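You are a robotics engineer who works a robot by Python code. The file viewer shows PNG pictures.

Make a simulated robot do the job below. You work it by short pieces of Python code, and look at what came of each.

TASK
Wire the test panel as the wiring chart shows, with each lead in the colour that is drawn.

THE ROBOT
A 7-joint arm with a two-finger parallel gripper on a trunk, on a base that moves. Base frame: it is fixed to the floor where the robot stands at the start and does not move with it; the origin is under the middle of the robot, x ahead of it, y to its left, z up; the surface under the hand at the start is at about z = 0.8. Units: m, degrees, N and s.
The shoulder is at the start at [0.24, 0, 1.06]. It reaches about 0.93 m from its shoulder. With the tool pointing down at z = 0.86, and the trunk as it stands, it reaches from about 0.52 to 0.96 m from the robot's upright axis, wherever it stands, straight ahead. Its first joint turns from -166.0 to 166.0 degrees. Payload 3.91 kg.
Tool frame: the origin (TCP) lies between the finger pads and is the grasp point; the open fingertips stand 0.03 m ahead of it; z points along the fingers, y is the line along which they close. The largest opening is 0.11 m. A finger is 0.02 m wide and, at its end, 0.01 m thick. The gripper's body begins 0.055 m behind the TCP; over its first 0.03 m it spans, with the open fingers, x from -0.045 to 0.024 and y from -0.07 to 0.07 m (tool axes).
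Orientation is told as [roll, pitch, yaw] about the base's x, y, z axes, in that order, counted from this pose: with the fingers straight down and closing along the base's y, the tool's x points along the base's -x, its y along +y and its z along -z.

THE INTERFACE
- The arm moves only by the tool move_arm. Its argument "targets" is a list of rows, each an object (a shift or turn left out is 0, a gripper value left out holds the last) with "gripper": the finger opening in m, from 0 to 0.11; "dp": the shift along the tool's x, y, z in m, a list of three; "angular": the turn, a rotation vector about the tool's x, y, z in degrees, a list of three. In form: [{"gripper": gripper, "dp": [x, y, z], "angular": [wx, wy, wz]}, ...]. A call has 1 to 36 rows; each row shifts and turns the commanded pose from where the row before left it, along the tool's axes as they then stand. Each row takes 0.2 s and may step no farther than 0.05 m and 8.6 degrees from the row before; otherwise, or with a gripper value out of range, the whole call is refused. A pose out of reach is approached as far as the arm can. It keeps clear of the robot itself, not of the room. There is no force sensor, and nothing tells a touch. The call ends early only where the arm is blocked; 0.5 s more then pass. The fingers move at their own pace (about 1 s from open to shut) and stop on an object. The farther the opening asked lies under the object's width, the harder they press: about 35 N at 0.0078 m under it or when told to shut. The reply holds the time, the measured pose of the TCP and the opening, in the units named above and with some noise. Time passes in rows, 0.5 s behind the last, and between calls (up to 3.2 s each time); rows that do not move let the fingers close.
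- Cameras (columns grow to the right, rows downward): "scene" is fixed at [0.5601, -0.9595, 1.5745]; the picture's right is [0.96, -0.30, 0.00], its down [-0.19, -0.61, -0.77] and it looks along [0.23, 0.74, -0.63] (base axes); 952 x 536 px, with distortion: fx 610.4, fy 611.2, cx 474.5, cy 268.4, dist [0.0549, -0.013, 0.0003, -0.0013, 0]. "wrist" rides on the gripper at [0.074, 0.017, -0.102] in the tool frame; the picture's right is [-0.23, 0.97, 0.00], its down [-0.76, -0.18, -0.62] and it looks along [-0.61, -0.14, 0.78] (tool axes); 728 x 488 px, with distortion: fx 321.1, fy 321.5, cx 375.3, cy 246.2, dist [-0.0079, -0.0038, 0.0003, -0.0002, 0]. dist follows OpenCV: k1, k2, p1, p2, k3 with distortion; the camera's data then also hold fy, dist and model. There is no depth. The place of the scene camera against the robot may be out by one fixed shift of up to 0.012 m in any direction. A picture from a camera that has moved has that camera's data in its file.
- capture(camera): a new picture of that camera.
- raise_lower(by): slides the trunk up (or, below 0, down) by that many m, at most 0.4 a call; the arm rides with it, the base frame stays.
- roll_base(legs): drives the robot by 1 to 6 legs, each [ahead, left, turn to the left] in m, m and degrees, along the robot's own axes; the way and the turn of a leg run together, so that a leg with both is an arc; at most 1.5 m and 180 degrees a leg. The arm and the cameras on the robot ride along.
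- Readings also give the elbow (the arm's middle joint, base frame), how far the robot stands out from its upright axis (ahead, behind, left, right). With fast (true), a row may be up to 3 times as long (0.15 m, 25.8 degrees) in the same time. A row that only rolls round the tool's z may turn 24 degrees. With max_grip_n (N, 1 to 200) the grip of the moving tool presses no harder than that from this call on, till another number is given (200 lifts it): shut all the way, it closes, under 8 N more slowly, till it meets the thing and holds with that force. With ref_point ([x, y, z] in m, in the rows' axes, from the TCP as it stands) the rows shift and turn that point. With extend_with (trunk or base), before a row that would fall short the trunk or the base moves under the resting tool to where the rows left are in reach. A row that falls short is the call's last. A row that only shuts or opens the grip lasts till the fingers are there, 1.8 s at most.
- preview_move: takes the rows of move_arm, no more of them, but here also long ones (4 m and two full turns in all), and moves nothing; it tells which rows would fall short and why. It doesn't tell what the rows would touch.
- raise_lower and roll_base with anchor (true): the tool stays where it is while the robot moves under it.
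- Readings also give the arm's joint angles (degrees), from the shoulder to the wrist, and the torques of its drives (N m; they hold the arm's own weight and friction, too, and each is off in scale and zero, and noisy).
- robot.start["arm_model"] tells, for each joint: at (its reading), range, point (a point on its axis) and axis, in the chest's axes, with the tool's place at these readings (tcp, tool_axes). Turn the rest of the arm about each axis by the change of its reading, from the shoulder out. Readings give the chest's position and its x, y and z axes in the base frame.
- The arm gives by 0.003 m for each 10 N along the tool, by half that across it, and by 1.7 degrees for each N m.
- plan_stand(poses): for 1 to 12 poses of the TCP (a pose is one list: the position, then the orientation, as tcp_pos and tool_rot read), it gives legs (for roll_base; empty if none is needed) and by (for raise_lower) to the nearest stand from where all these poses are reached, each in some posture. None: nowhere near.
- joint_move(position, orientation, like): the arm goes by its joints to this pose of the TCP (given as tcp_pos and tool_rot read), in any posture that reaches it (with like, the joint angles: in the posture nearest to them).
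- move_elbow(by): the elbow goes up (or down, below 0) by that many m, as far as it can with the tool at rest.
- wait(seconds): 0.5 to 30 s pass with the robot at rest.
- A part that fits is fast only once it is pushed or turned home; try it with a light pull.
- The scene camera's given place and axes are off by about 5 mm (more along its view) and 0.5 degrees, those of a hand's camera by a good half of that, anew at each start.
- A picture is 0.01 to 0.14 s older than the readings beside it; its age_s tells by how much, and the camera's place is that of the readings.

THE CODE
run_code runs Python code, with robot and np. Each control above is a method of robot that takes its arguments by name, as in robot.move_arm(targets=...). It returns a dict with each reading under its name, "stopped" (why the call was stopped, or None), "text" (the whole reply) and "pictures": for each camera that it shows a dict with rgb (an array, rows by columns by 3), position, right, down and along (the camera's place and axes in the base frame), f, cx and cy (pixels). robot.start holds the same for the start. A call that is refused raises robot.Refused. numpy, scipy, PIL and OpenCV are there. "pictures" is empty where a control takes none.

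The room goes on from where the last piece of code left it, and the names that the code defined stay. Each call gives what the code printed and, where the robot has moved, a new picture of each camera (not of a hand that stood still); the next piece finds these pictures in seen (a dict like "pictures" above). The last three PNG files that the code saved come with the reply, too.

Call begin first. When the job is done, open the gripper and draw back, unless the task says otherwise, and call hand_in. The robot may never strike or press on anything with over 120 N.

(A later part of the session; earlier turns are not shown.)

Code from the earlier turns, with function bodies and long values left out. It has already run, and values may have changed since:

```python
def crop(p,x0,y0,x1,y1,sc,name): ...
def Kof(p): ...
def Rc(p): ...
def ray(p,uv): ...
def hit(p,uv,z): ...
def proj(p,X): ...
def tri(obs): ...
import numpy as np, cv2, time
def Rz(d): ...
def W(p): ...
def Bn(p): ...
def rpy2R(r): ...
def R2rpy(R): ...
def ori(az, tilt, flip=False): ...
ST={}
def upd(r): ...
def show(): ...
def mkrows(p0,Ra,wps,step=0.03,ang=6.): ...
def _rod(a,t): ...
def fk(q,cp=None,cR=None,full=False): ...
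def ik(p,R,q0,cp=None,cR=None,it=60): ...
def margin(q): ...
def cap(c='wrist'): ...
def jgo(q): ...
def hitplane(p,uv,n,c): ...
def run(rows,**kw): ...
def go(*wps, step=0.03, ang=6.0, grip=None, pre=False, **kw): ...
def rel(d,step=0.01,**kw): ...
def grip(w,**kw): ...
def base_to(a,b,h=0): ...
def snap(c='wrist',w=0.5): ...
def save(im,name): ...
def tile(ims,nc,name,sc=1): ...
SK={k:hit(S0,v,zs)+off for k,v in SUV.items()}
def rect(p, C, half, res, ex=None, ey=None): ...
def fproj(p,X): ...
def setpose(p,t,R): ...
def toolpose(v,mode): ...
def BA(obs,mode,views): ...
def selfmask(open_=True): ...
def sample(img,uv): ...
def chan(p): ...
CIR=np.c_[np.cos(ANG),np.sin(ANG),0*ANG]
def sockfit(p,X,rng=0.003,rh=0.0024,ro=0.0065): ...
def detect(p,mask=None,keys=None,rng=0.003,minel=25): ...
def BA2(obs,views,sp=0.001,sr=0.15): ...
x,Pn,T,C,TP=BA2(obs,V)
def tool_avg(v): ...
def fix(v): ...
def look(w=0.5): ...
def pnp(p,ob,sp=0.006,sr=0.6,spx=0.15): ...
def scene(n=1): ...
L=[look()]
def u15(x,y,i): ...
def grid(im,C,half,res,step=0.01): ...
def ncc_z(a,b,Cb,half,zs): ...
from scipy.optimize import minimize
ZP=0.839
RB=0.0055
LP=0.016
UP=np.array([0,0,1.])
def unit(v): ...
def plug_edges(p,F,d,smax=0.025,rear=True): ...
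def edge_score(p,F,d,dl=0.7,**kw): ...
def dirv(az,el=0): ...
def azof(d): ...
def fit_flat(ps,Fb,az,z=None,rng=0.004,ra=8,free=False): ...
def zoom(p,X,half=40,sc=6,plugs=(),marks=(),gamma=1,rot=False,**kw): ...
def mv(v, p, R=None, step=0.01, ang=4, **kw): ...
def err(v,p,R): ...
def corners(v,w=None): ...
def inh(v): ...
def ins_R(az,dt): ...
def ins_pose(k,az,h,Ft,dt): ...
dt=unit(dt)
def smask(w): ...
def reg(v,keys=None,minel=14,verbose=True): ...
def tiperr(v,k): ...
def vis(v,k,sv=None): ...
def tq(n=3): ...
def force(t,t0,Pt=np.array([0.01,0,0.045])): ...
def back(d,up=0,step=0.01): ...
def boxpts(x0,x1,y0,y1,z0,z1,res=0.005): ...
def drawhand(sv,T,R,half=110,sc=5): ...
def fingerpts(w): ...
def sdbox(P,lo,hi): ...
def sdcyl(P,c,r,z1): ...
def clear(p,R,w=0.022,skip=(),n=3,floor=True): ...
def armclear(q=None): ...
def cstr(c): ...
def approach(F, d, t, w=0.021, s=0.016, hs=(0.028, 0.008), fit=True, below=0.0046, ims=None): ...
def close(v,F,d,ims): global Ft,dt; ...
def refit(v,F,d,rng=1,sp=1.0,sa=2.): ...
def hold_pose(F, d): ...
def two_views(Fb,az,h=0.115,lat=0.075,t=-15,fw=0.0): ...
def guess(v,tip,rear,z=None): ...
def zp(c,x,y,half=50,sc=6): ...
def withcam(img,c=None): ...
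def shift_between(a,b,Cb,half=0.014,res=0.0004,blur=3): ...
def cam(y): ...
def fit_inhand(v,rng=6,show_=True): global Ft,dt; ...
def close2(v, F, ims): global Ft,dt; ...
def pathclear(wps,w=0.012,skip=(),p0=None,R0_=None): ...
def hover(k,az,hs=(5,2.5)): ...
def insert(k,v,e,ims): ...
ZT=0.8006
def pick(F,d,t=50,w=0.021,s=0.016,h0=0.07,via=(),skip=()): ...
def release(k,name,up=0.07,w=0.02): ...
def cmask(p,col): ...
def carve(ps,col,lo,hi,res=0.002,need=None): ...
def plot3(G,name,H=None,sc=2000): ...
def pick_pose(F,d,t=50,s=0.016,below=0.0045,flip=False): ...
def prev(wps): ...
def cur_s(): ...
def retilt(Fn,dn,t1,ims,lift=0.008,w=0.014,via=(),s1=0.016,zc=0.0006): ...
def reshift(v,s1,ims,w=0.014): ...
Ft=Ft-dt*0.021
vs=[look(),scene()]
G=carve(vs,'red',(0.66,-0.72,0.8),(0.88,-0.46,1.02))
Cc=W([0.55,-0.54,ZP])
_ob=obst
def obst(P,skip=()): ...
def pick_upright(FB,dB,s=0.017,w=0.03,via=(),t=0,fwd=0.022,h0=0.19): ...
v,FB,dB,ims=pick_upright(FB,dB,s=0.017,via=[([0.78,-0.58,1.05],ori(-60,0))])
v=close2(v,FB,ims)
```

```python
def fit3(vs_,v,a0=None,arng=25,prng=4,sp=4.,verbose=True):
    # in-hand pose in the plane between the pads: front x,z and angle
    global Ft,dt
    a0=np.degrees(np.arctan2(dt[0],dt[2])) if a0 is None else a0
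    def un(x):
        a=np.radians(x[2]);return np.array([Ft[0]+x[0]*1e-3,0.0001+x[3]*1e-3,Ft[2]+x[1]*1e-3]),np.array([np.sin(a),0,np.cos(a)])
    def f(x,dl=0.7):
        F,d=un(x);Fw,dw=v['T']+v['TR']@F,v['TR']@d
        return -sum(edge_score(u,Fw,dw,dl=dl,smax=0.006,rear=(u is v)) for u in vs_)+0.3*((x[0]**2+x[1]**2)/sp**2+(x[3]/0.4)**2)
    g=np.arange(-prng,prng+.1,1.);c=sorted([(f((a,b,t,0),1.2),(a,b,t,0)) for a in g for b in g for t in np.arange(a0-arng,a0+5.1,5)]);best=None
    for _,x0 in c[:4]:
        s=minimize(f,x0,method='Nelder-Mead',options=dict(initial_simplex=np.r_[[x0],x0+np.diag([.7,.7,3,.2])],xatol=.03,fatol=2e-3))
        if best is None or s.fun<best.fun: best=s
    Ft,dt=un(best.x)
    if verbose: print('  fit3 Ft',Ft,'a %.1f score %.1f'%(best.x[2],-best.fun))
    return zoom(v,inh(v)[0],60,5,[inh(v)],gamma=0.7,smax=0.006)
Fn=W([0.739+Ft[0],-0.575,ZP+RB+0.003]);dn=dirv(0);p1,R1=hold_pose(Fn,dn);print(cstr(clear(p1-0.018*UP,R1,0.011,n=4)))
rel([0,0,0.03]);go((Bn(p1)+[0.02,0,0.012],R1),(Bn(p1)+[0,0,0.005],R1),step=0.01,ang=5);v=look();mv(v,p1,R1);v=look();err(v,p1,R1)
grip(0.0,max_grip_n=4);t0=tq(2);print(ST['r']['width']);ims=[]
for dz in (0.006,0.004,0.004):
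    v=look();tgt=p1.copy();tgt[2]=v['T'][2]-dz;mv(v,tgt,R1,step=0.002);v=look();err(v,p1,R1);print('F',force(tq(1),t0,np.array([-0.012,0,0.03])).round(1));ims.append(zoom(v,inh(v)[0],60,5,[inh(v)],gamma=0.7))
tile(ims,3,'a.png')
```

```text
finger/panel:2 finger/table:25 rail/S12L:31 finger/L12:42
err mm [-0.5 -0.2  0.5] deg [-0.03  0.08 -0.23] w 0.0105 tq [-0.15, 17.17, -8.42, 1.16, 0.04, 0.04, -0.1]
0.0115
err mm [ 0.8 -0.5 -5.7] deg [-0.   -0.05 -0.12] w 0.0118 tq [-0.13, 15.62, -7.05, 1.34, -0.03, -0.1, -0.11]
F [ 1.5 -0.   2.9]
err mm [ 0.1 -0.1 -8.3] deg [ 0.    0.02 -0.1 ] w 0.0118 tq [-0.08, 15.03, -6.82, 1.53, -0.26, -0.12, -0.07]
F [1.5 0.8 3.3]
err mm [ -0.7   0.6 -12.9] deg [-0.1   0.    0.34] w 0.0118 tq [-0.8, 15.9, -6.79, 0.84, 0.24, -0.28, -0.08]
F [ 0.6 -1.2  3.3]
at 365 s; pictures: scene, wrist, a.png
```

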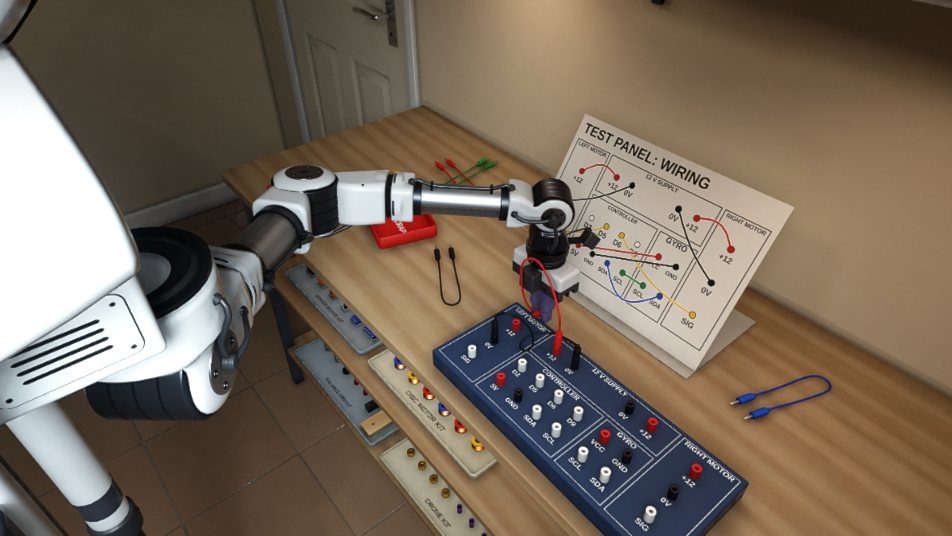

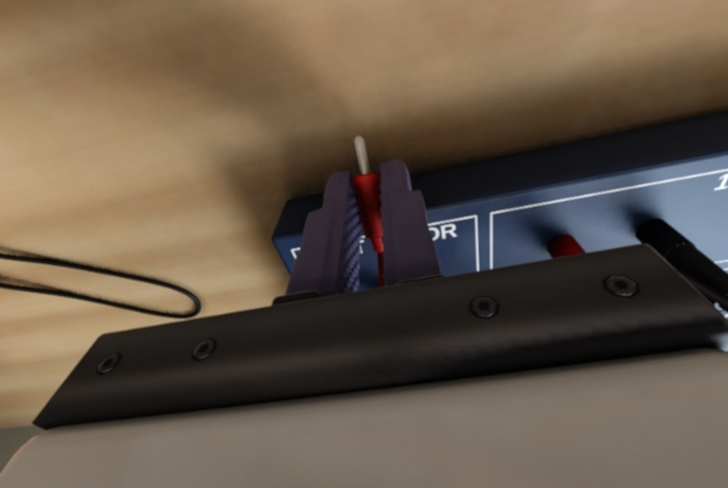

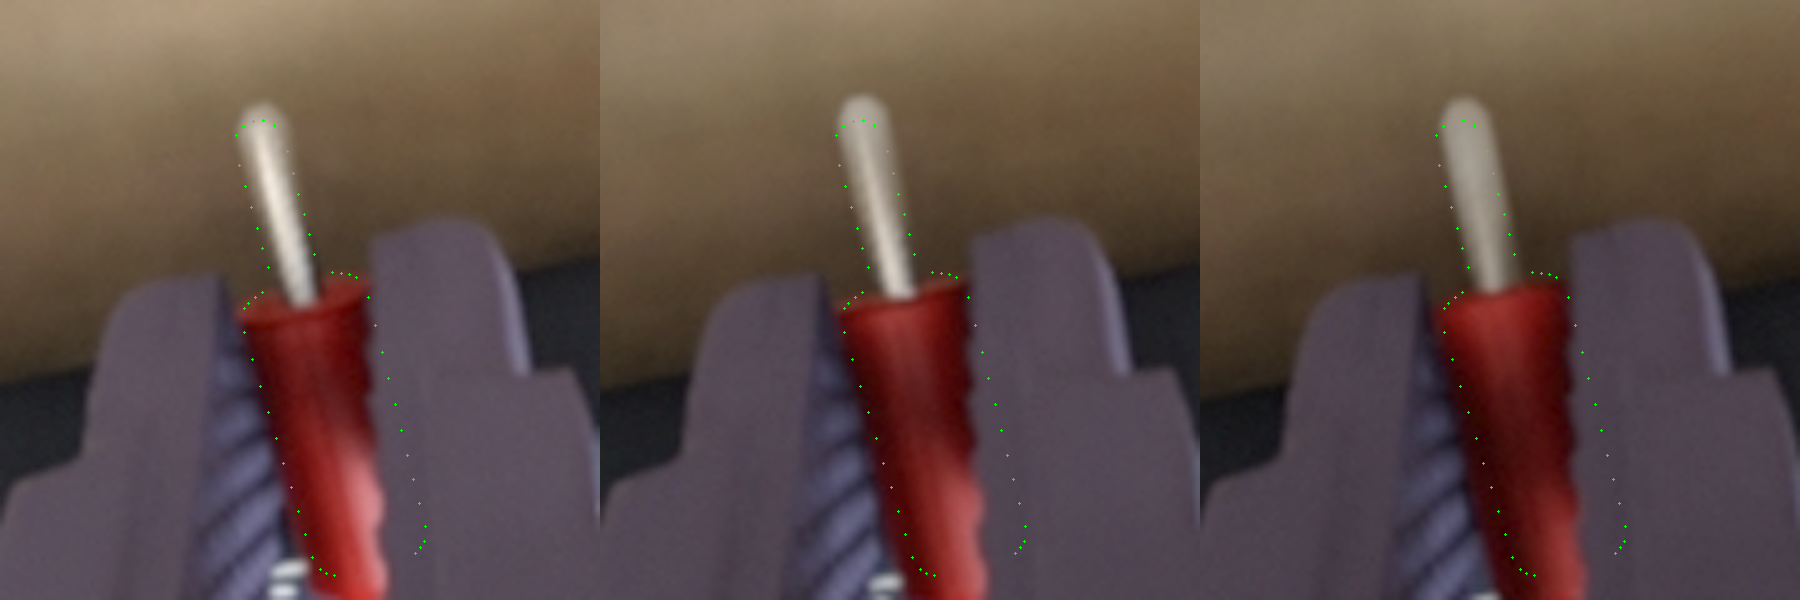

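```python
for dz in (0.004,0.004):
    tgt=p1+W([0.0004,0,0]);tgt[2]=v['T'][2]-dz;mv(v,tgt,R1,step=0.002);v=look();err(v,p1,R1);f=force(tq(1),t0,np.array([-0.012,0,0.03]));print('F',f.round(1))
    if np.linalg.norm(f)>7: break
Fw=v['T']+v['TR']@Ft;e_=Bn(Fw)[0]-0.7265;h_=ZP-Fw[2];phi=np.degrees(np.arctan2(h_,e_)+np.arcsin(RB/np.hypot(e_,h_)));print('e,h,phi',e_,h_,phi)
rel([0.006,0,0.006],step=0.004);grip(0.0,max_grip_n=200);rel([0.01,0,0.05]);v=look();print(v['r']['width'])
a=np.radians(90-phi);dt=np.array([np.sin(a),0,np.cos(a)]);ims=[zoom(v,inh(v)[0],60,5,[inh(v)],gamma=0.7)]
Fg,dg=Ft.copy(),dt.copy()
ims.append(fit3([v],v,a0=90-phi+5,arng=15,prng=2,sp=1.5))
wps=[([0.74,-0.53,0.96],ori(-130,10)),([0.70,-0.50,0.97],ori(-70,35))];pathclear(wps)
go(*wps,step=0.015,ang=5);v=look();sv=scene(3)
ims+=[zoom(v,inh(v)[0],60,5,[inh(v)],gamma=0.7),zoom(sv,inh(v)[0],25,12,[inh(v)],gamma=0.7),zoom(sv,inh(v)[0],25,12,gamma=0.7)];tile(ims,3,'a.png')
```

```text
err mm [  1.1  -0.  -17.1] deg [-0.09 -0.08 -0.18] w 0.0118 tq [-0.2, 15.63, -7.05, 1.26, 0.06, -0.01, -0.07]
F [ 0.3 -0.6  3. ]
err mm [  0.6  -0.1 -20.6] deg [ 0.04 -0.09 -0.02] w 0.0118 tq [-0.11, 15.09, -6.49, 1.69, -0.22, -0.31, -0.11]
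F [2.2 0.3 3.1]
e,h,phi 0.020143805175548812 0.012083462335262807 44.498884223828625
0.0104
  fit3 Ft [0.0074 0.     0.0266] a 42.5 score 7.5
path: finger/panel:50 finger/panel:91
at 379 s; pictures: scene, wrist, a.png
```

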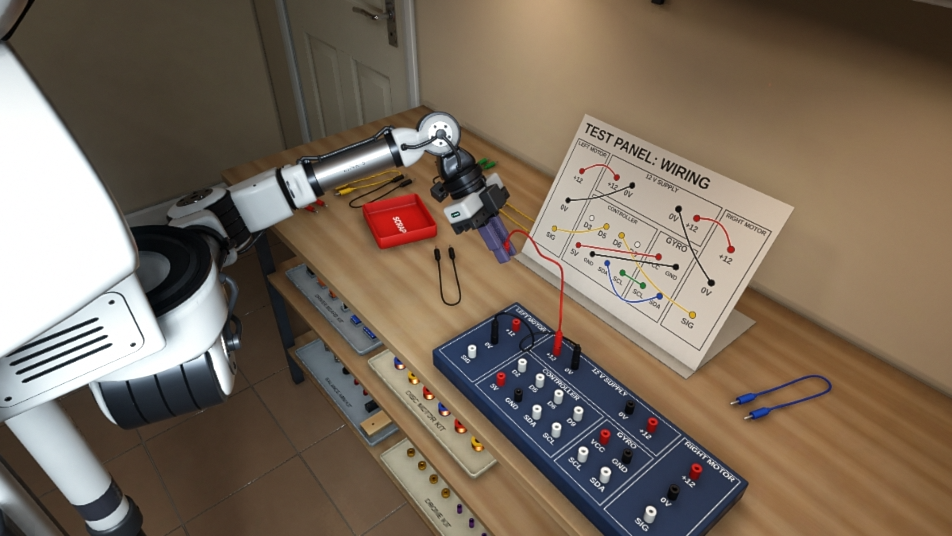

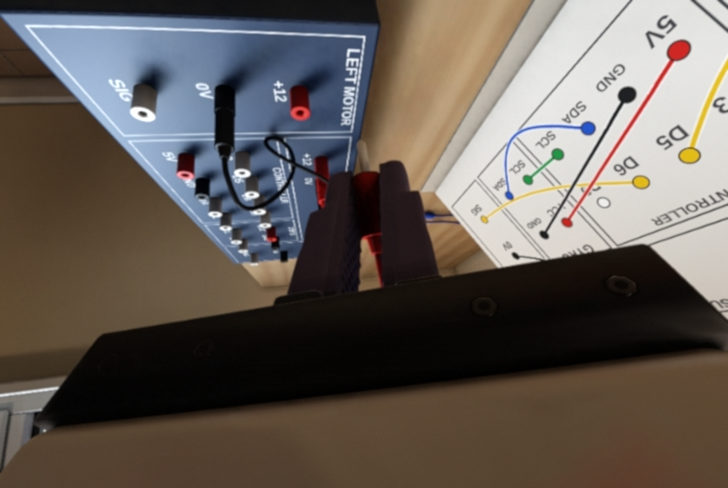

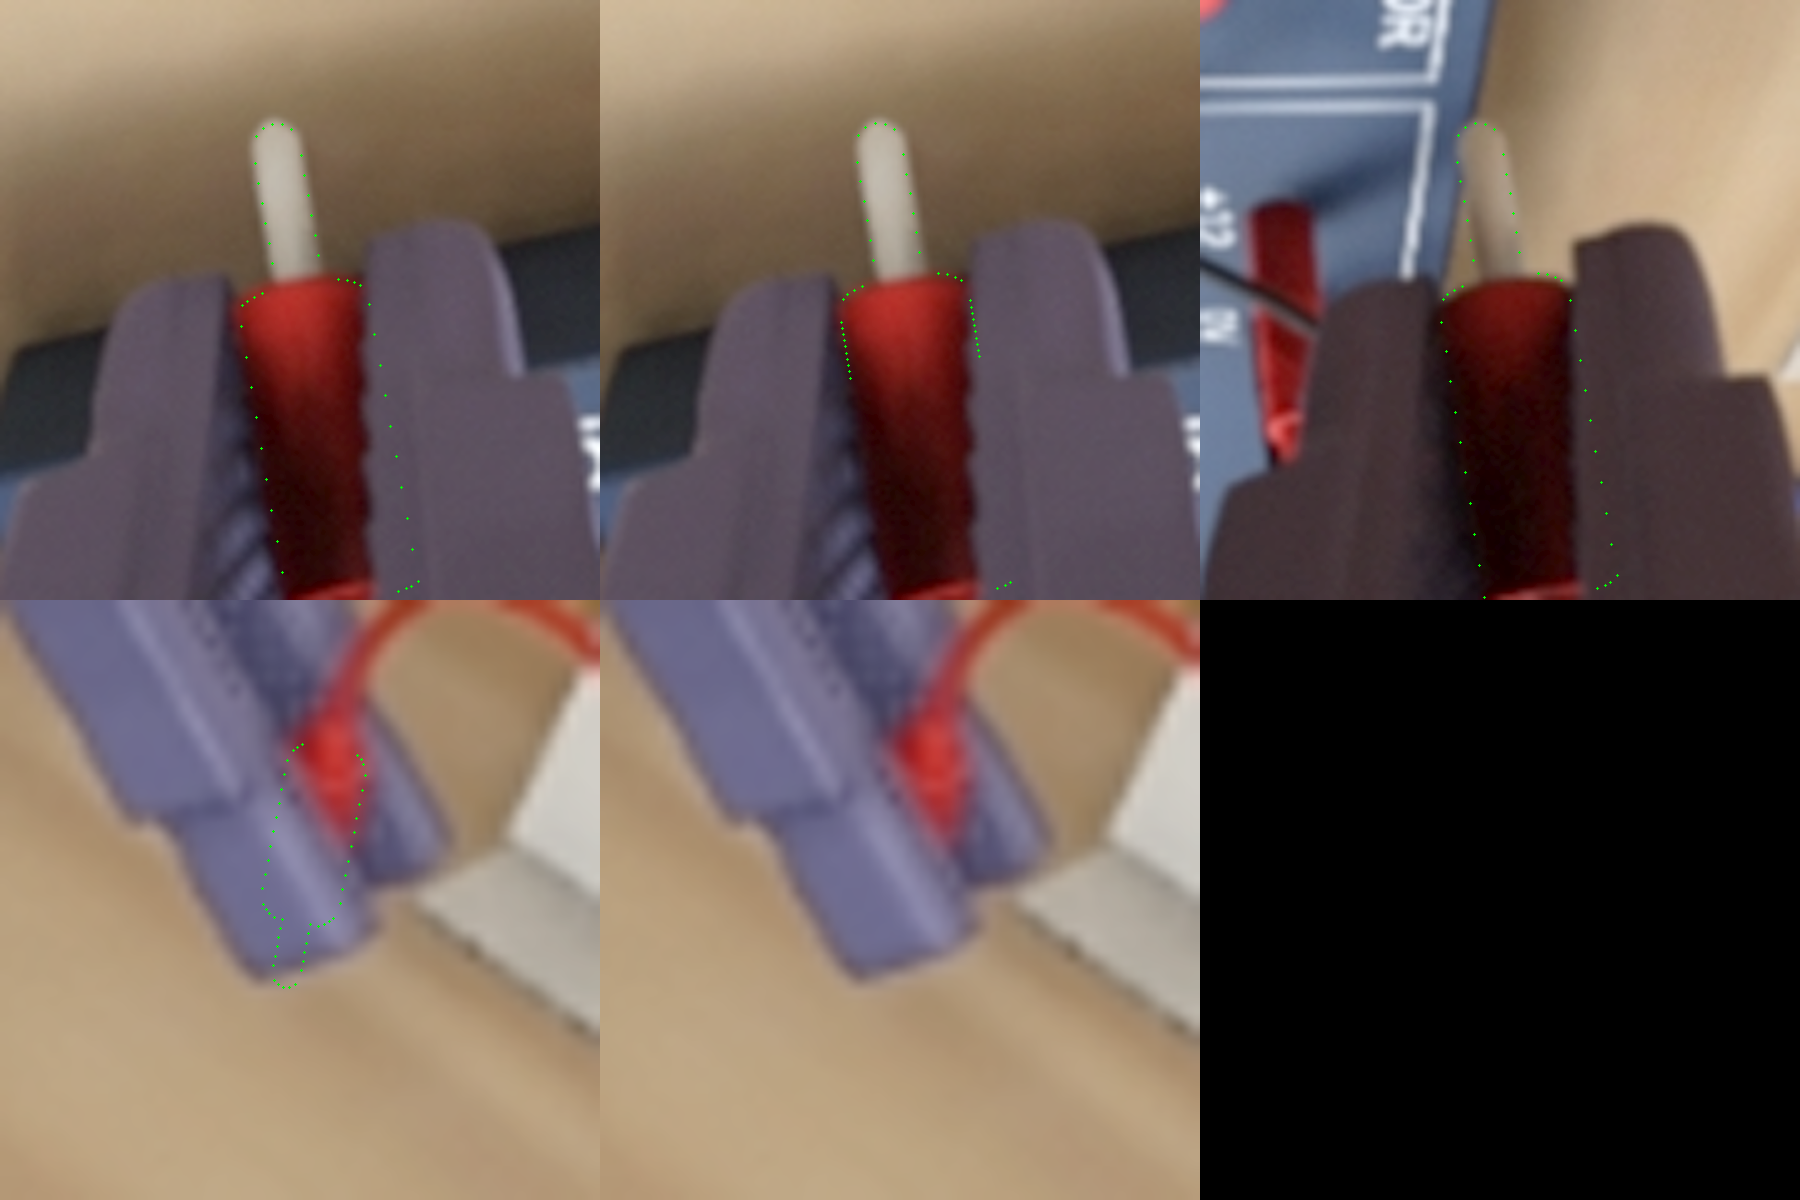

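```python
a=np.radians(44.3);dt=np.array([np.sin(a),0,np.cos(a)]);Ft=np.array([0.0073,0.0,0.0266])
IS={}
def stp(k,d,quiet=False):
    rel(d,step=0.002);v=reg(look(),verbose=False);F,dd=inh(v);e=Bn(F+LP*dd-SK[k])*1000
    f=force((tq(1)+np.array(v['r']['joint torques']))/2,IS['t0'],Ft+0.008*dt);IS.update(v=v,e=e,f=f)
    if not quiet: print('  e',e.round(1),'F',f.round(1))
    return v,e,f
def enter(k,v,e,ims,depth=-4):
    IS['t0']=tq(3)
    v,e,f=stp(k,(np.array([0,0,0.3])-e)/1000)
    if np.hypot(e[0],e[1])>1.0 and f[2]<1.5: v,e,f=stp(k,(np.array([0,0,0.])-e)/1000)
    v,e,f=stp(k,(np.array([0,0,-4.5])-e)/1000*[0.7,0.7,1]);ims.append(vis(v,k)[0])
    if f[2]>4.5 and e[2]>-2.8:
        print('MISSED');rel([0,0,0.008]);return False
    while e[2]>depth+1.2 and f[2]<8:
        v,e,f=stp(k,[f[0]*0.0002,f[1]*0.0002,-min(0.0035,(e[2]-depth)/1000+0.0005)])
    return True
def seat(k,ims):
    v,e,f=IS['v'],IS['e'],IS['f'];ok=False
    for i in range(12):
        v,e,f=stp(k,[f[0]*0.0002,f[1]*0.0002,-0.0035 if f[2]<12 else -0.0025])
        if f[2]>14.5 and e[2]<-14.2: ok=True;break
        if np.linalg.norm(f)>24: break
    if not ok: print('NOT SEATED');ims.append(vis(v,k)[0]);rel([0,0,f[2]*0.0004]);return False
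    e0=e
    v,e,f=stp(k,[f[0]*0.0002,f[1]*0.0002,f[2]*0.00042],True)
    for i in range(3):
        if f[2]<-1.2: break
        v,e,f=stp(k,[f[0]*0.0002,f[1]*0.0002,(f[2]+2.5)*0.0004],True)
    print('pull test: moved %.1f mm at %.1f N'%(e[2]-e0[2],f[2]))
    v,e,f=stp(k,[f[0]*0.0002,f[1]*0.0002,(f[2]-13)*0.00042]);ims.append(vis(v,k)[1])
    rel([0,0,(f[2]-3)*0.0004])
    return abs(e[2]-e0[2])<1.0
def regrip(k,az,a=40,s=0.016,below=0.006,w=0.019):
    # plug stands part-way in its socket: move the loose fingers to the standard grip
    global Ft,dt
    v,e,f=stp(k,[IS['f'][0]*0.0002,IS['f'][1]*0.0002,IS['f'][2]*0.0004]);F=SK[k]+(e[2]/1000+LP)*UP
    grip(w);ar=np.radians(a);dt=np.array([np.sin(ar),0,np.cos(ar)]);Ft=np.array([-0.01,0,0.03])+s*dt+below*np.array([np.cos(ar),0,-np.sin(ar)])
    R=ins_R(az,dt);v=reg(look(),verbose=False);mv(v,F-R@Ft,R,step=0.004);v=reg(look(),verbose=False);IS['t0']=tq(3)
    grip(0.0);v=reg(look(),verbose=False);Ft=v['TR'].T@(F-v['T']);Ft[1]=0;dt=v['TR'].T@-UP
    return stp(k,[0,0,-0.0005])
az=-80;k='L12';pi,Ri=ins_pose(k,az,0.03,Ft,dt);print(cstr(clear(*ins_pose(k,az,-0.01,Ft,dt),0.019,skip=[k])))
wps=[(Bn(pi),Ri)];pathclear(wps);go(*wps,step=0.015,ang=5)
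v,e=hover(k,az);ims=[vis(v,k)[0]]
ok=enter(k,v,e,ims,depth=-9);ims.append(vis(IS['v'],k)[0]);tile(ims,3,'a.png')
```

```text
finger/L0:17 finger/panel:20 rail/L0:53
path: finger/L0:30
reg ['L12', 'LSIG', 'D3', 'D5', 'V5', 'GND', 'SDA'] dT [-0.1  0.5  0.3] rms 0.45
tip-socket mm [ 0.65  0.04 11.45] lean [0.17 0.28] tq [0.01, 13.89, -7.94, 3.61, -0.63, 0.41, -0.08]
tip-socket mm [-0.16  0.57  4.69] lean [0.19 0.21] tq [-0.07, 14.65, -7.93, 3.83, -0.69, 0.45, -0.06]
tip-socket mm [-0.62 -0.08  3.44] lean [0.11 0.29] tq [-0.17, 13.73, -7.88, 3.7, -0.61, 0.47, -0.08]
  e [ 0.   0.5 -0.1] F [-0.   0.1  0.1]
  e [ 0.2 -0.3 -4.1] F [-0.  -0.1  1.7]
  e [ 0.  -0.4 -6.1] F [-0.2  0.   4.6]
  e [ 0.2 -0.2 -9.7] F [ 0.2 -0.1  4.5]
at 393 s; pictures: scene, wrist, a.png
```

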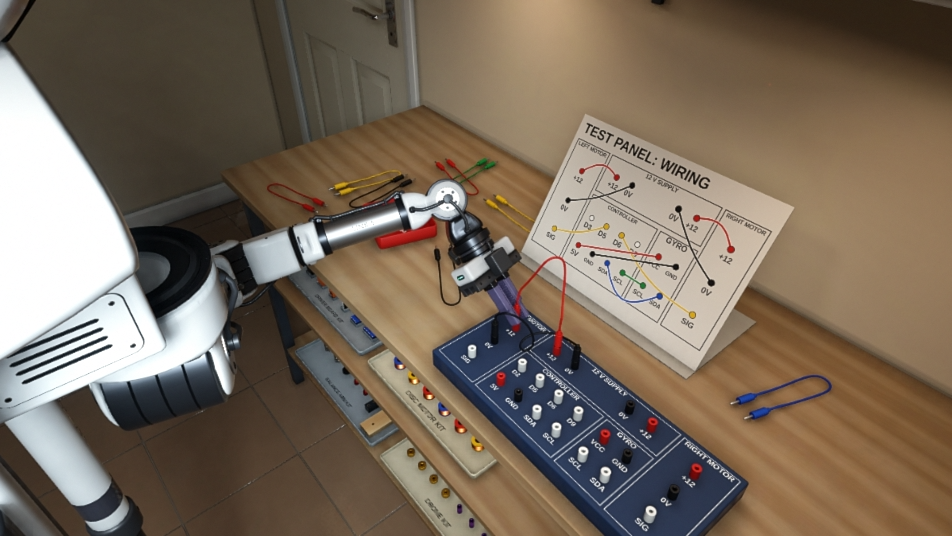

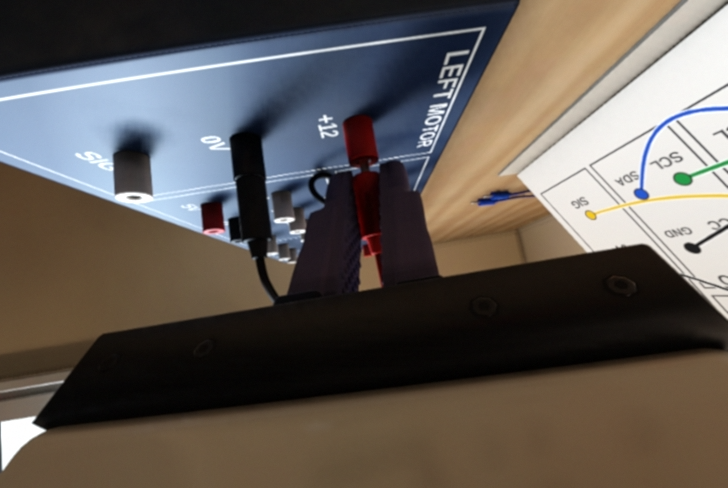

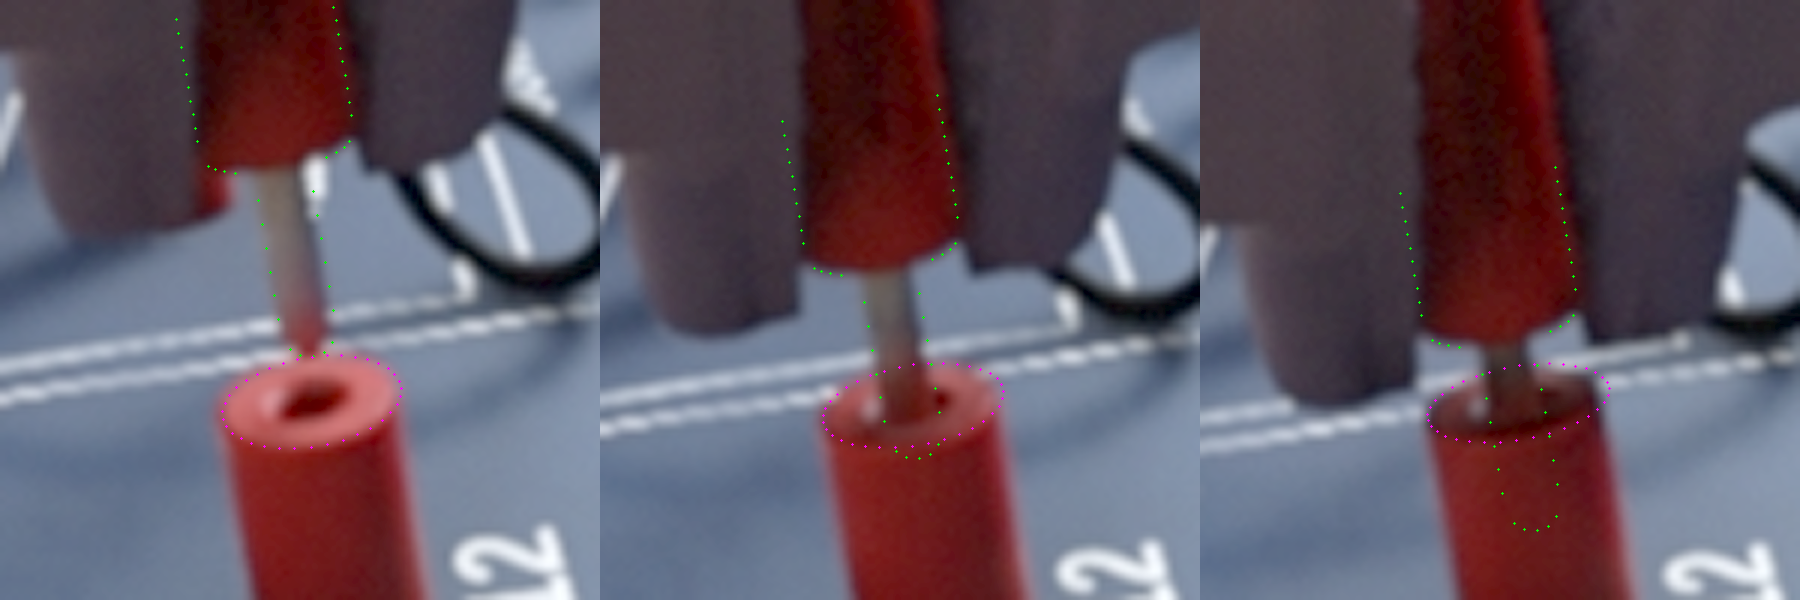

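```python
regrip(k,az);ims=[vis(IS['v'],k)[0]]
ok=seat(k,ims);print(ok)
if ok:
    release(k,'red3',w=0.02)
    go(([0.62,-0.40,1.04],ori(-40,0)),grip=0.11);sv=scene(2);ims.append(zoom(sv,W([0.68,-0.62,0.88]),75,4,gamma=0.8))
tile(ims,3,'a.png')
```

```text
e [ 0.1 -0.4 -9.7] F [ 0.2 -0.   0.3]
  e [ 0.6 -0.1 -9.7] F [ 0.2 -0.1  2.6]
  e [  0.7  -0.1 -11.1] F [-0.3  1.8  7.6]
  e [  0.6  -0.2 -12.3] F [-1.4  0.6 11.7]
  e [  0.2  -0.8 -16.5] F [ 0.3 -0.6 12.3]
  e [  0.3  -0.6 -16.4] F [ 0.2 -0.6 14.9]
pull test: moved 0.2 mm at -3.1 N
  e [  0.1  -1.  -16.5] F [-0.  -0.5 11.7]
True
at 420 s; pictures: scene, wrist, a.png
```

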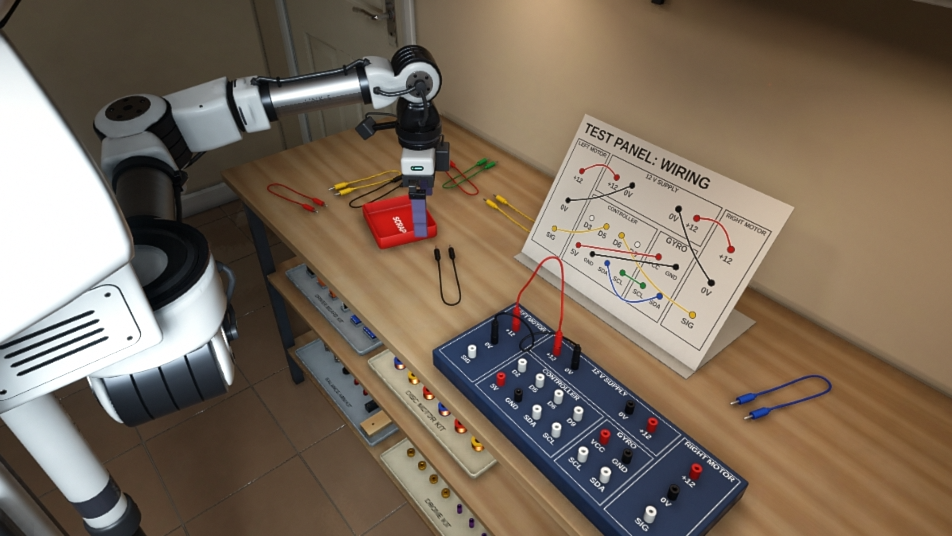

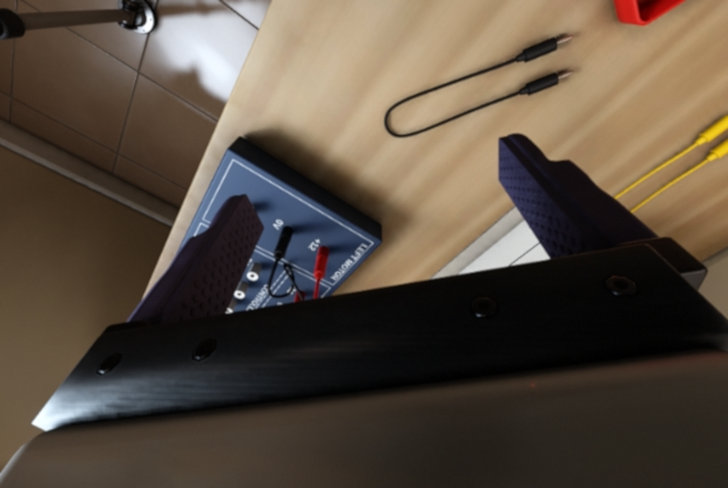

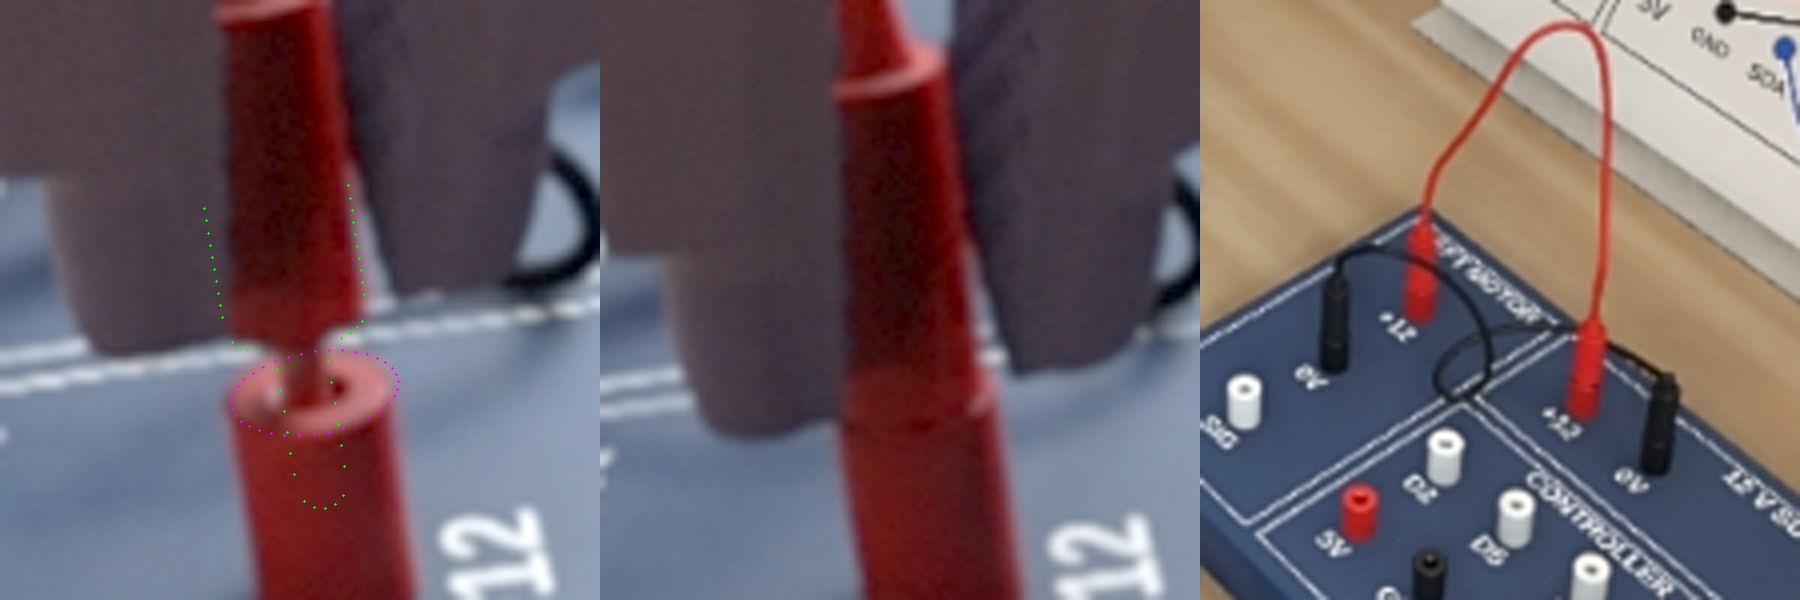

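```python
def repress(k,az,ims,via=(),w=0.02):
    global Ft,dt
    ar=np.radians(40);dt=np.array([np.sin(ar),0,np.cos(ar)]);Ft=np.array([-0.01,0,0.03])+0.016*dt+0.006*np.array([np.cos(ar),0,-np.sin(ar)])
    p,R=ins_pose(k,az,-LP,Ft,dt);print(cstr(clear(p,R,w,skip=[k])));z=R[:,2]
    wps=list(via)+[(Bn(p-0.04*z)+[0,0,0.06],R),(Bn(p-0.03*z),R)];pathclear(wps,w,skip=[k]);go(*wps,grip=w,ang=7,step=0.02)
    v=look();ims.append(zoom(v,SK[k]+0.008*UP,40,7.5 and 6,rot=True,gamma=0.7,marks=[SK[k]+0.0065*CIR[::3]]))
    mv(v,p,R,step=0.006);v=look();ims.append(zoom(v,SK[k]+0.008*UP,40,6,rot=True,gamma=0.7));IS['t0']=tq(3);grip(0.0);v=look();z0=v['T'][2];f=np.zeros(3)
    for i in range(6):
        rel([f[0]*0.0002,f[1]*0.0002,-0.003],step=0.002);v=look();f=force(tq(2),IS['t0'],Ft);print('dz %.1f'%((v['T'][2]-z0)*1e3),f.round(1))
        if f[2]>13: break
    rel([0,0,(f[2]-3)*0.0004]);grip(w);v=look();ims.append(zoom(v,SK[k]+0.008*UP,40,6,rot=True,gamma=0.7));back(0.035,0.005);rel([0,0,0.07],step=0.02)
ims=[];repress('S12L',5,ims,via=[([0.55,-0.55,1.04],ori(0,20))]);tile(ims,3,'a.png')
```

```text
finger/S0L:10 finger/panel:21 rail/L0:36
path: finger/L0:135 finger/S0L:69 finger/S0L:19
dz 0.5 [0.  0.2 6.3]
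dz -0.6 [-0.1  0.5 11.3]
dz -0.5 [-0.9  0.8 17.3]
at 441 s; pictures: scene, wrist, a.png
```

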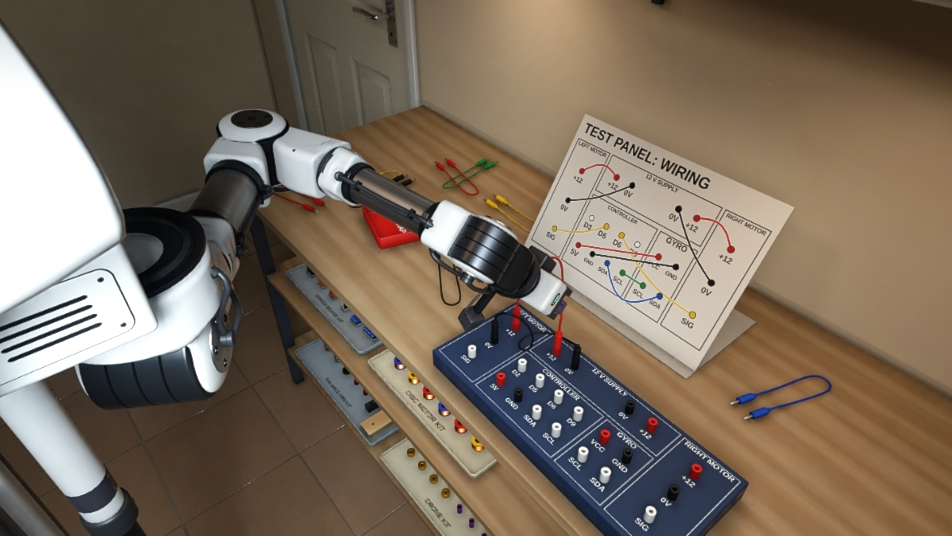

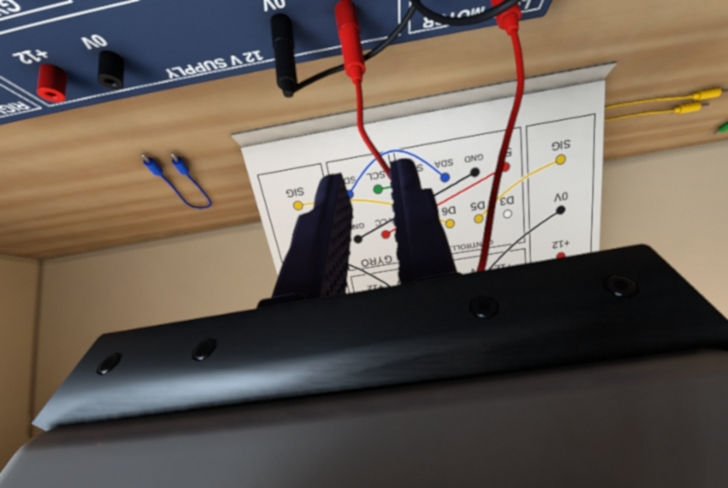

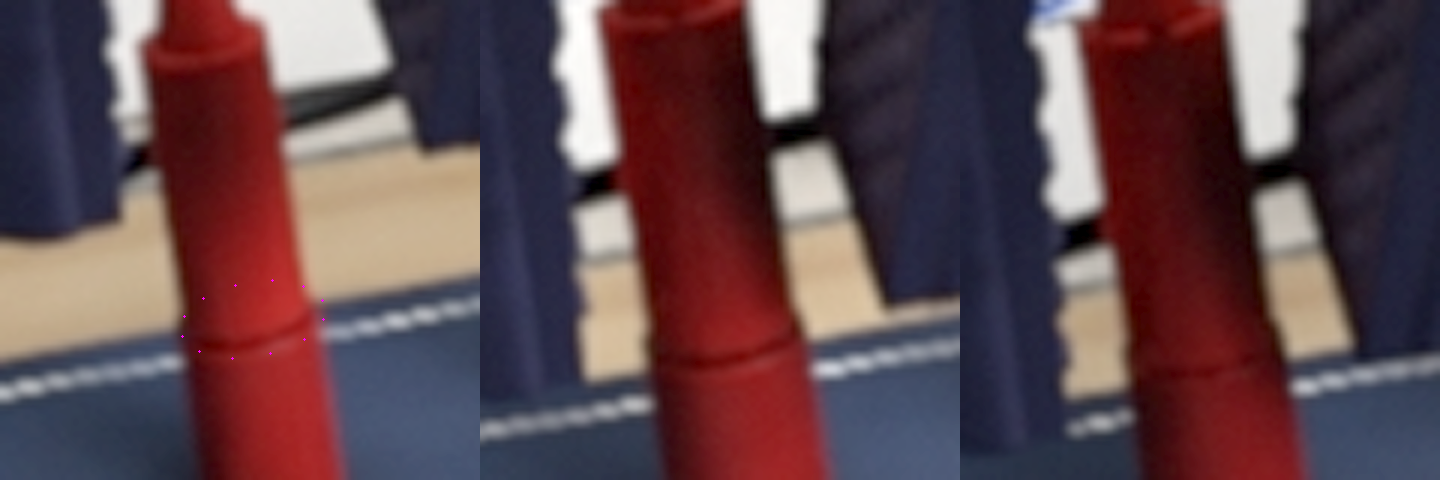

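```python
wps=[([0.58,-0.50,1.05],ori(-10,0)),([0.68,-0.36,1.0],ori(-70,0)),([0.72,-0.325,0.94],ori(-122,-15))];pathclear(wps,0.11)
go(*wps,grip=0.11,ang=8);v=look();show()
Cc=W([0.74,-0.31,ZT+RB]);save(grid(rect(v,Cc,0.1,0.0003),Cc,0.1,0.0003,0.02),'a.png')
Fa,da=fit_flat([v],(0.757,-0.287),58,rng=0.005);Fb_,db=fit_flat([v],(0.730,-0.275),58,rng=0.005)
save(zoom(v,(Fa+Fb_)/2,60,5,[(Fa,da),(Fb_,db)]),'b.png')
```

```text
path: finger/L0:75 finger/L0:131 finger/tray:84
t 445.9 tcp(b) [ 0.7204 -0.3254  0.941 ] z [ 0.143  0.214 -0.966] x [0.514 0.819 0.257] w 0.1097 q [-69.3, 90.4, 94.7, 87.3, -76.2, -81.5, 102.7] base [-0.063 -0.618] 0.1 chest z 1.1674
plug front [ 0.7548 -0.2917  0.8061] az 59.7 el 0.0 score 12.3
plug front [ 0.7293 -0.2758  0.8061] az 60.0 el 0.0 score 12.3
at 446 s; pictures: scene, wrist, a.png, b.png
```

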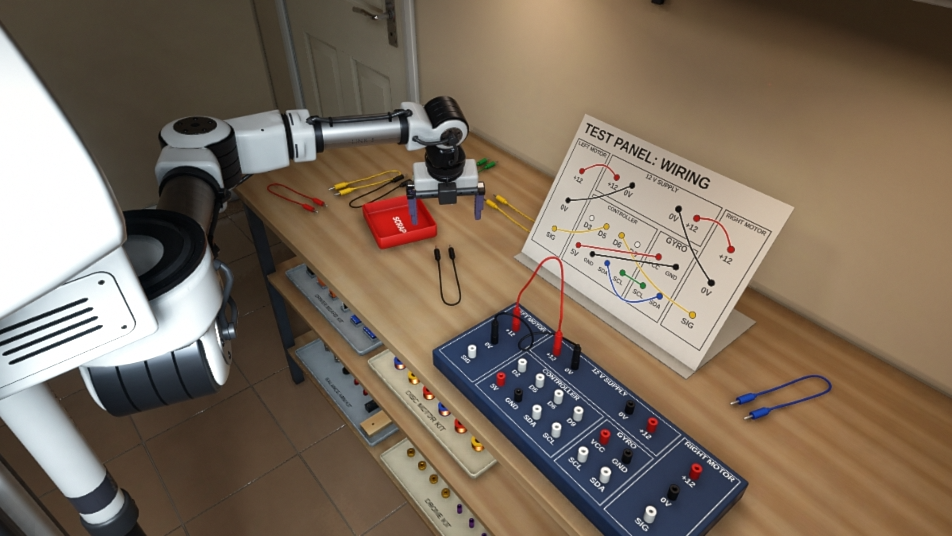

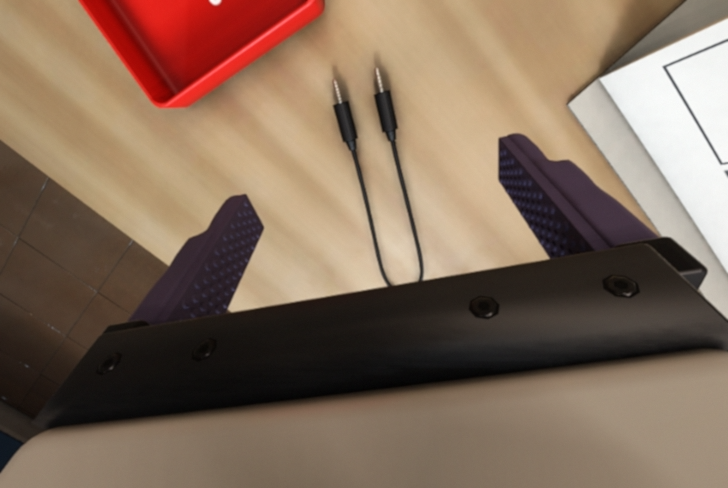

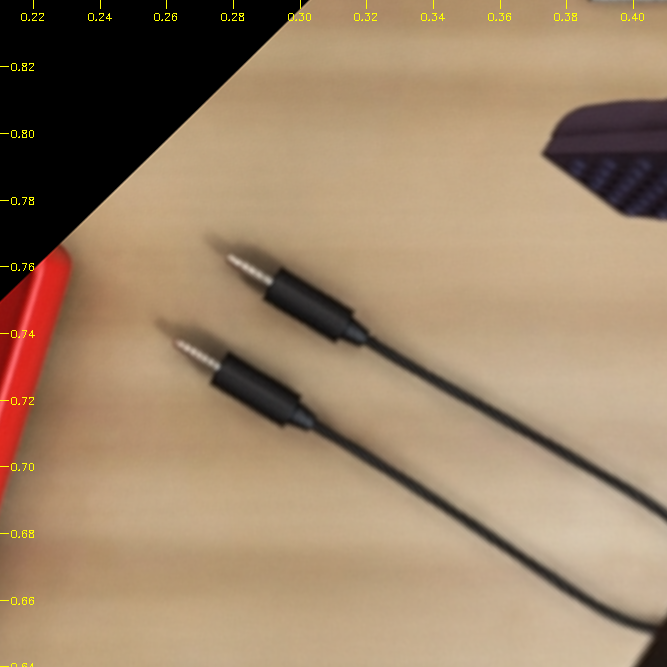

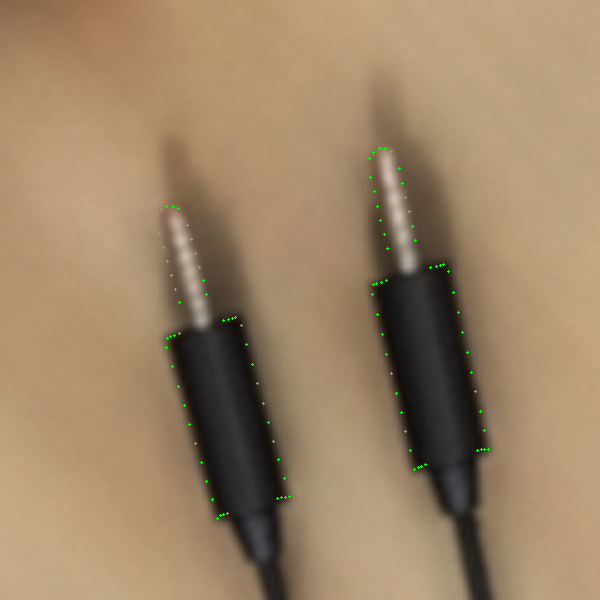

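```python
v,Fa,da,ims=pick(Fa,da,50,w=0.021)
v=close2(v,Fa,ims);Ft[1]=0.0001
rel([0,0,0.02]);R=ins_R(-120,dt)
wps=[([0.72,-0.33,0.92],ori(-120,-25)),([0.68,-0.35,1.02],ori(-110,10)),([0.64,-0.36,1.12],ins_R(-80,dt))];pathclear(wps)
go(*wps,step=0.015,ang=4);show();upd(robot.wait(seconds=2));sv=scene();ims.append(zoom(sv,W([0.65,-0.36,1.0]),100,3));tile(ims,3,'a.png')
```

```text
at grasp: finger/table:1 finger/tray:29 box/table:34 rail/table:45
path: finger/tray:53
t 447.7 tcp(b) [ 0.7371 -0.3217  0.898 ] z [ 0.387  0.665 -0.639] x [0.324 0.55  0.769] w 0.021 q [-66.1, 89.2, 109.7, 98.5, -34.8, -79.9, 73.3] base [-0.063 -0.618] 0.1 chest z 1.1674
arm [(125, 'L0'), (125, 'L12')]
err mm [ 1.4  0.8 -0.1] deg [-0.14  0.23  0.03] w 0.021 tq [-0.12, 17.41, -7.76, 0.7, 0.86, -0.29, -0.09]
  refit [ 0.1  0.4 -0. ] score 10.7
err mm [-1.  -0.8  0.4] deg [ 0.16 -0.38  0.04] w 0.021 tq [-0.28, 17.16, -7.67, 0.52, 0.9, -0.3, -0.07]
  refit [-0.  -0.5 -0.5] score 9.1
err mm [0.6 0.2 0.2] deg [-0.17  0.24  0.03] w 0.021 tq [-0.2, 17.09, -7.64, 0.48, 0.87, -0.32, -0.07]
  refit [ 0.3 -0.   0.1] score 8.7
width 0.0107
  inhand fit [ 1.53 -0.35 -0.75] score 7.8 Ft [0.0042 0.0003 0.0404] a 40.2 s 17.1 below 4.1
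path: finger/table:37 finger/tray:95 wrist/shelf:162
t 461.6 tcp(b) [ 0.6414 -0.3616  1.1192] z [ 0.109 -0.632 -0.767] x [-0.132  0.756 -0.641] w 0.0107 q [-78.9, 86.6, 68.9, 80.3, -122.8, -99.7, 70.1] base [-0.063 -0.618] 0.1 chest z 1.1644
at 464 s; pictures: scene, wrist, a.png
```

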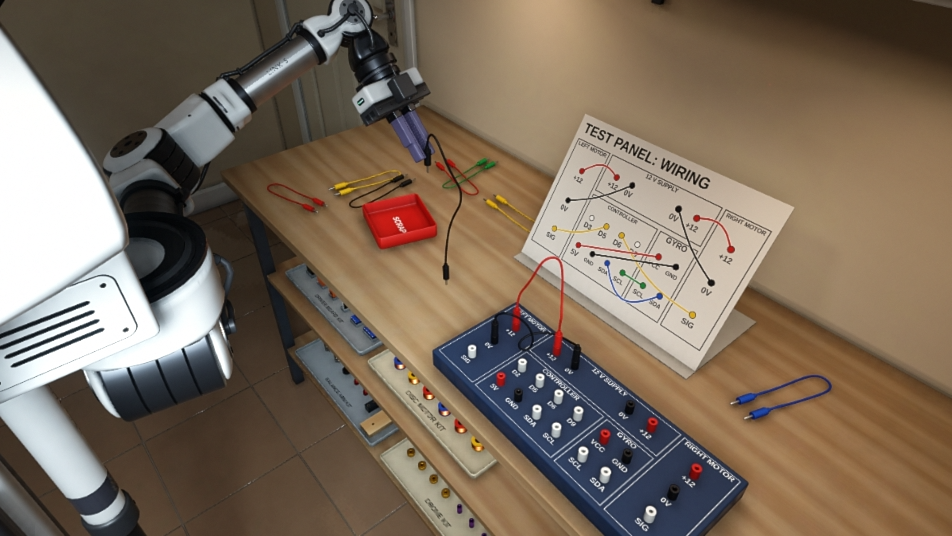

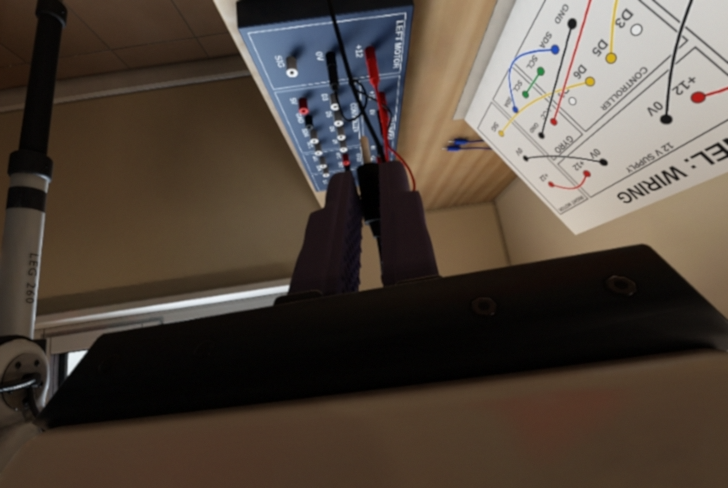

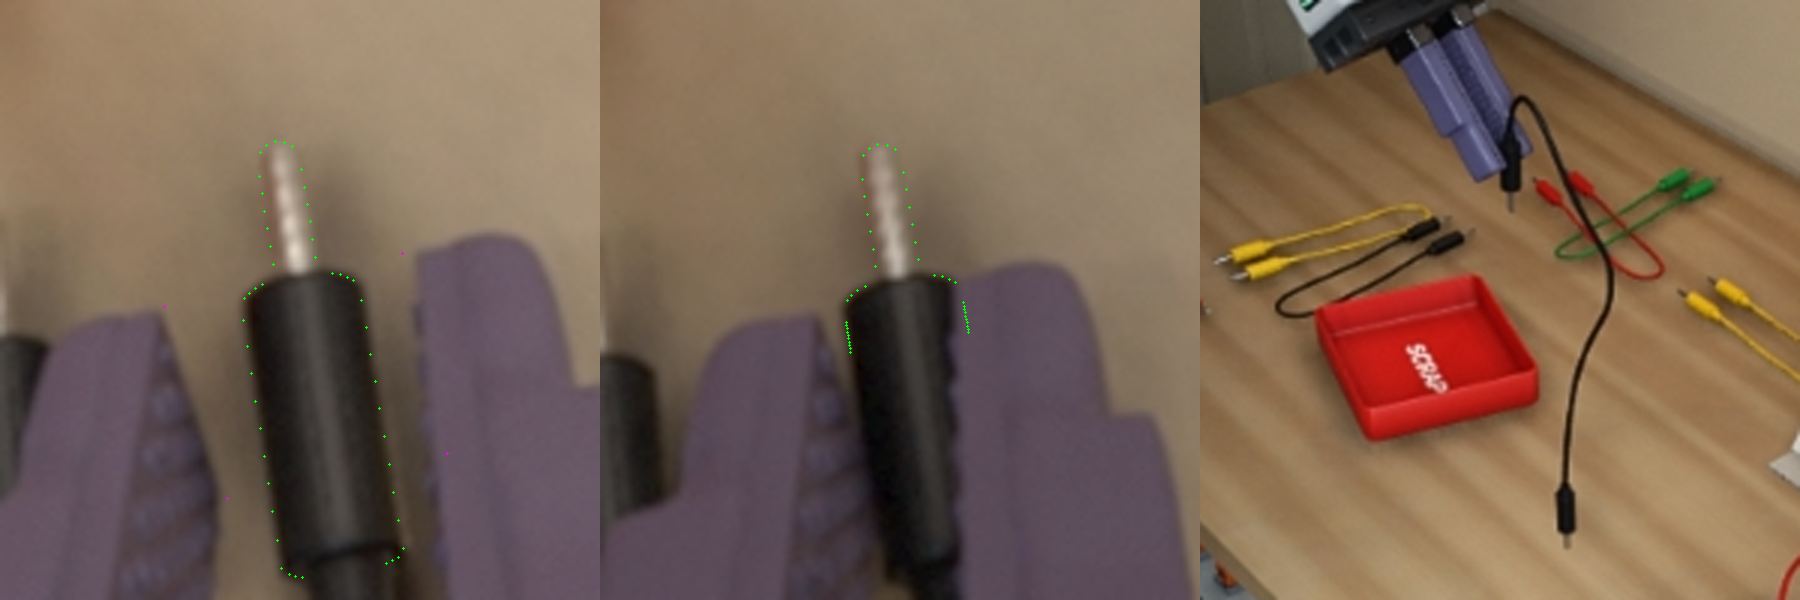

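```python
go(([0.56,-0.36,1.13],ins_R(-75,dt)),step=0.01)
upd(robot.roll_base(legs=[[-0.10,0,0]]));show()
upd(robot.roll_base(legs=[[0,-0.16,0]]));show()
k='R0';az=-70;pi,Ri=ins_pose(k,az,0.03,Ft,dt);print(Bn(pi),cstr(clear(*ins_pose(k,az,-0.016,Ft,dt),0.02,skip=[k])))
wps=[([0.455,-0.93,1.13],Ri),([0.455,-0.93,0.95],Ri),(Bn(pi)+[0,0,0.01],Ri)];pathclear(wps);print(prev(wps))
```

```text
t 467.5 tcp(b) [ 0.4573 -0.3603  1.1281] z [ 0.17  -0.623 -0.764] x [-0.198  0.738 -0.645] w 0.0107 q [-92.4, 84.5, 65.8, 96.2, -125.4, -98.3, 61.7] base [-0.161 -0.618] 0.0 chest z 1.1578
t 469.8 tcp(b) [ 0.4579 -0.5211  1.1285] z [ 0.17  -0.623 -0.764] x [-0.198  0.738 -0.645] w 0.0107 q [-92.4, 84.5, 65.8, 96.2, -125.4, -98.3, 61.7] base [-0.163 -0.781] 0.1 chest z 1.1583
[ 0.6209 -0.9089  0.9365] finger/RSIG:20 finger/panel:22 finger/R12:27
path: finger/L0:257 finger/panel:104 finger/R0:60
every row is in reach
at 472 s; pictures: scene, wrist
```

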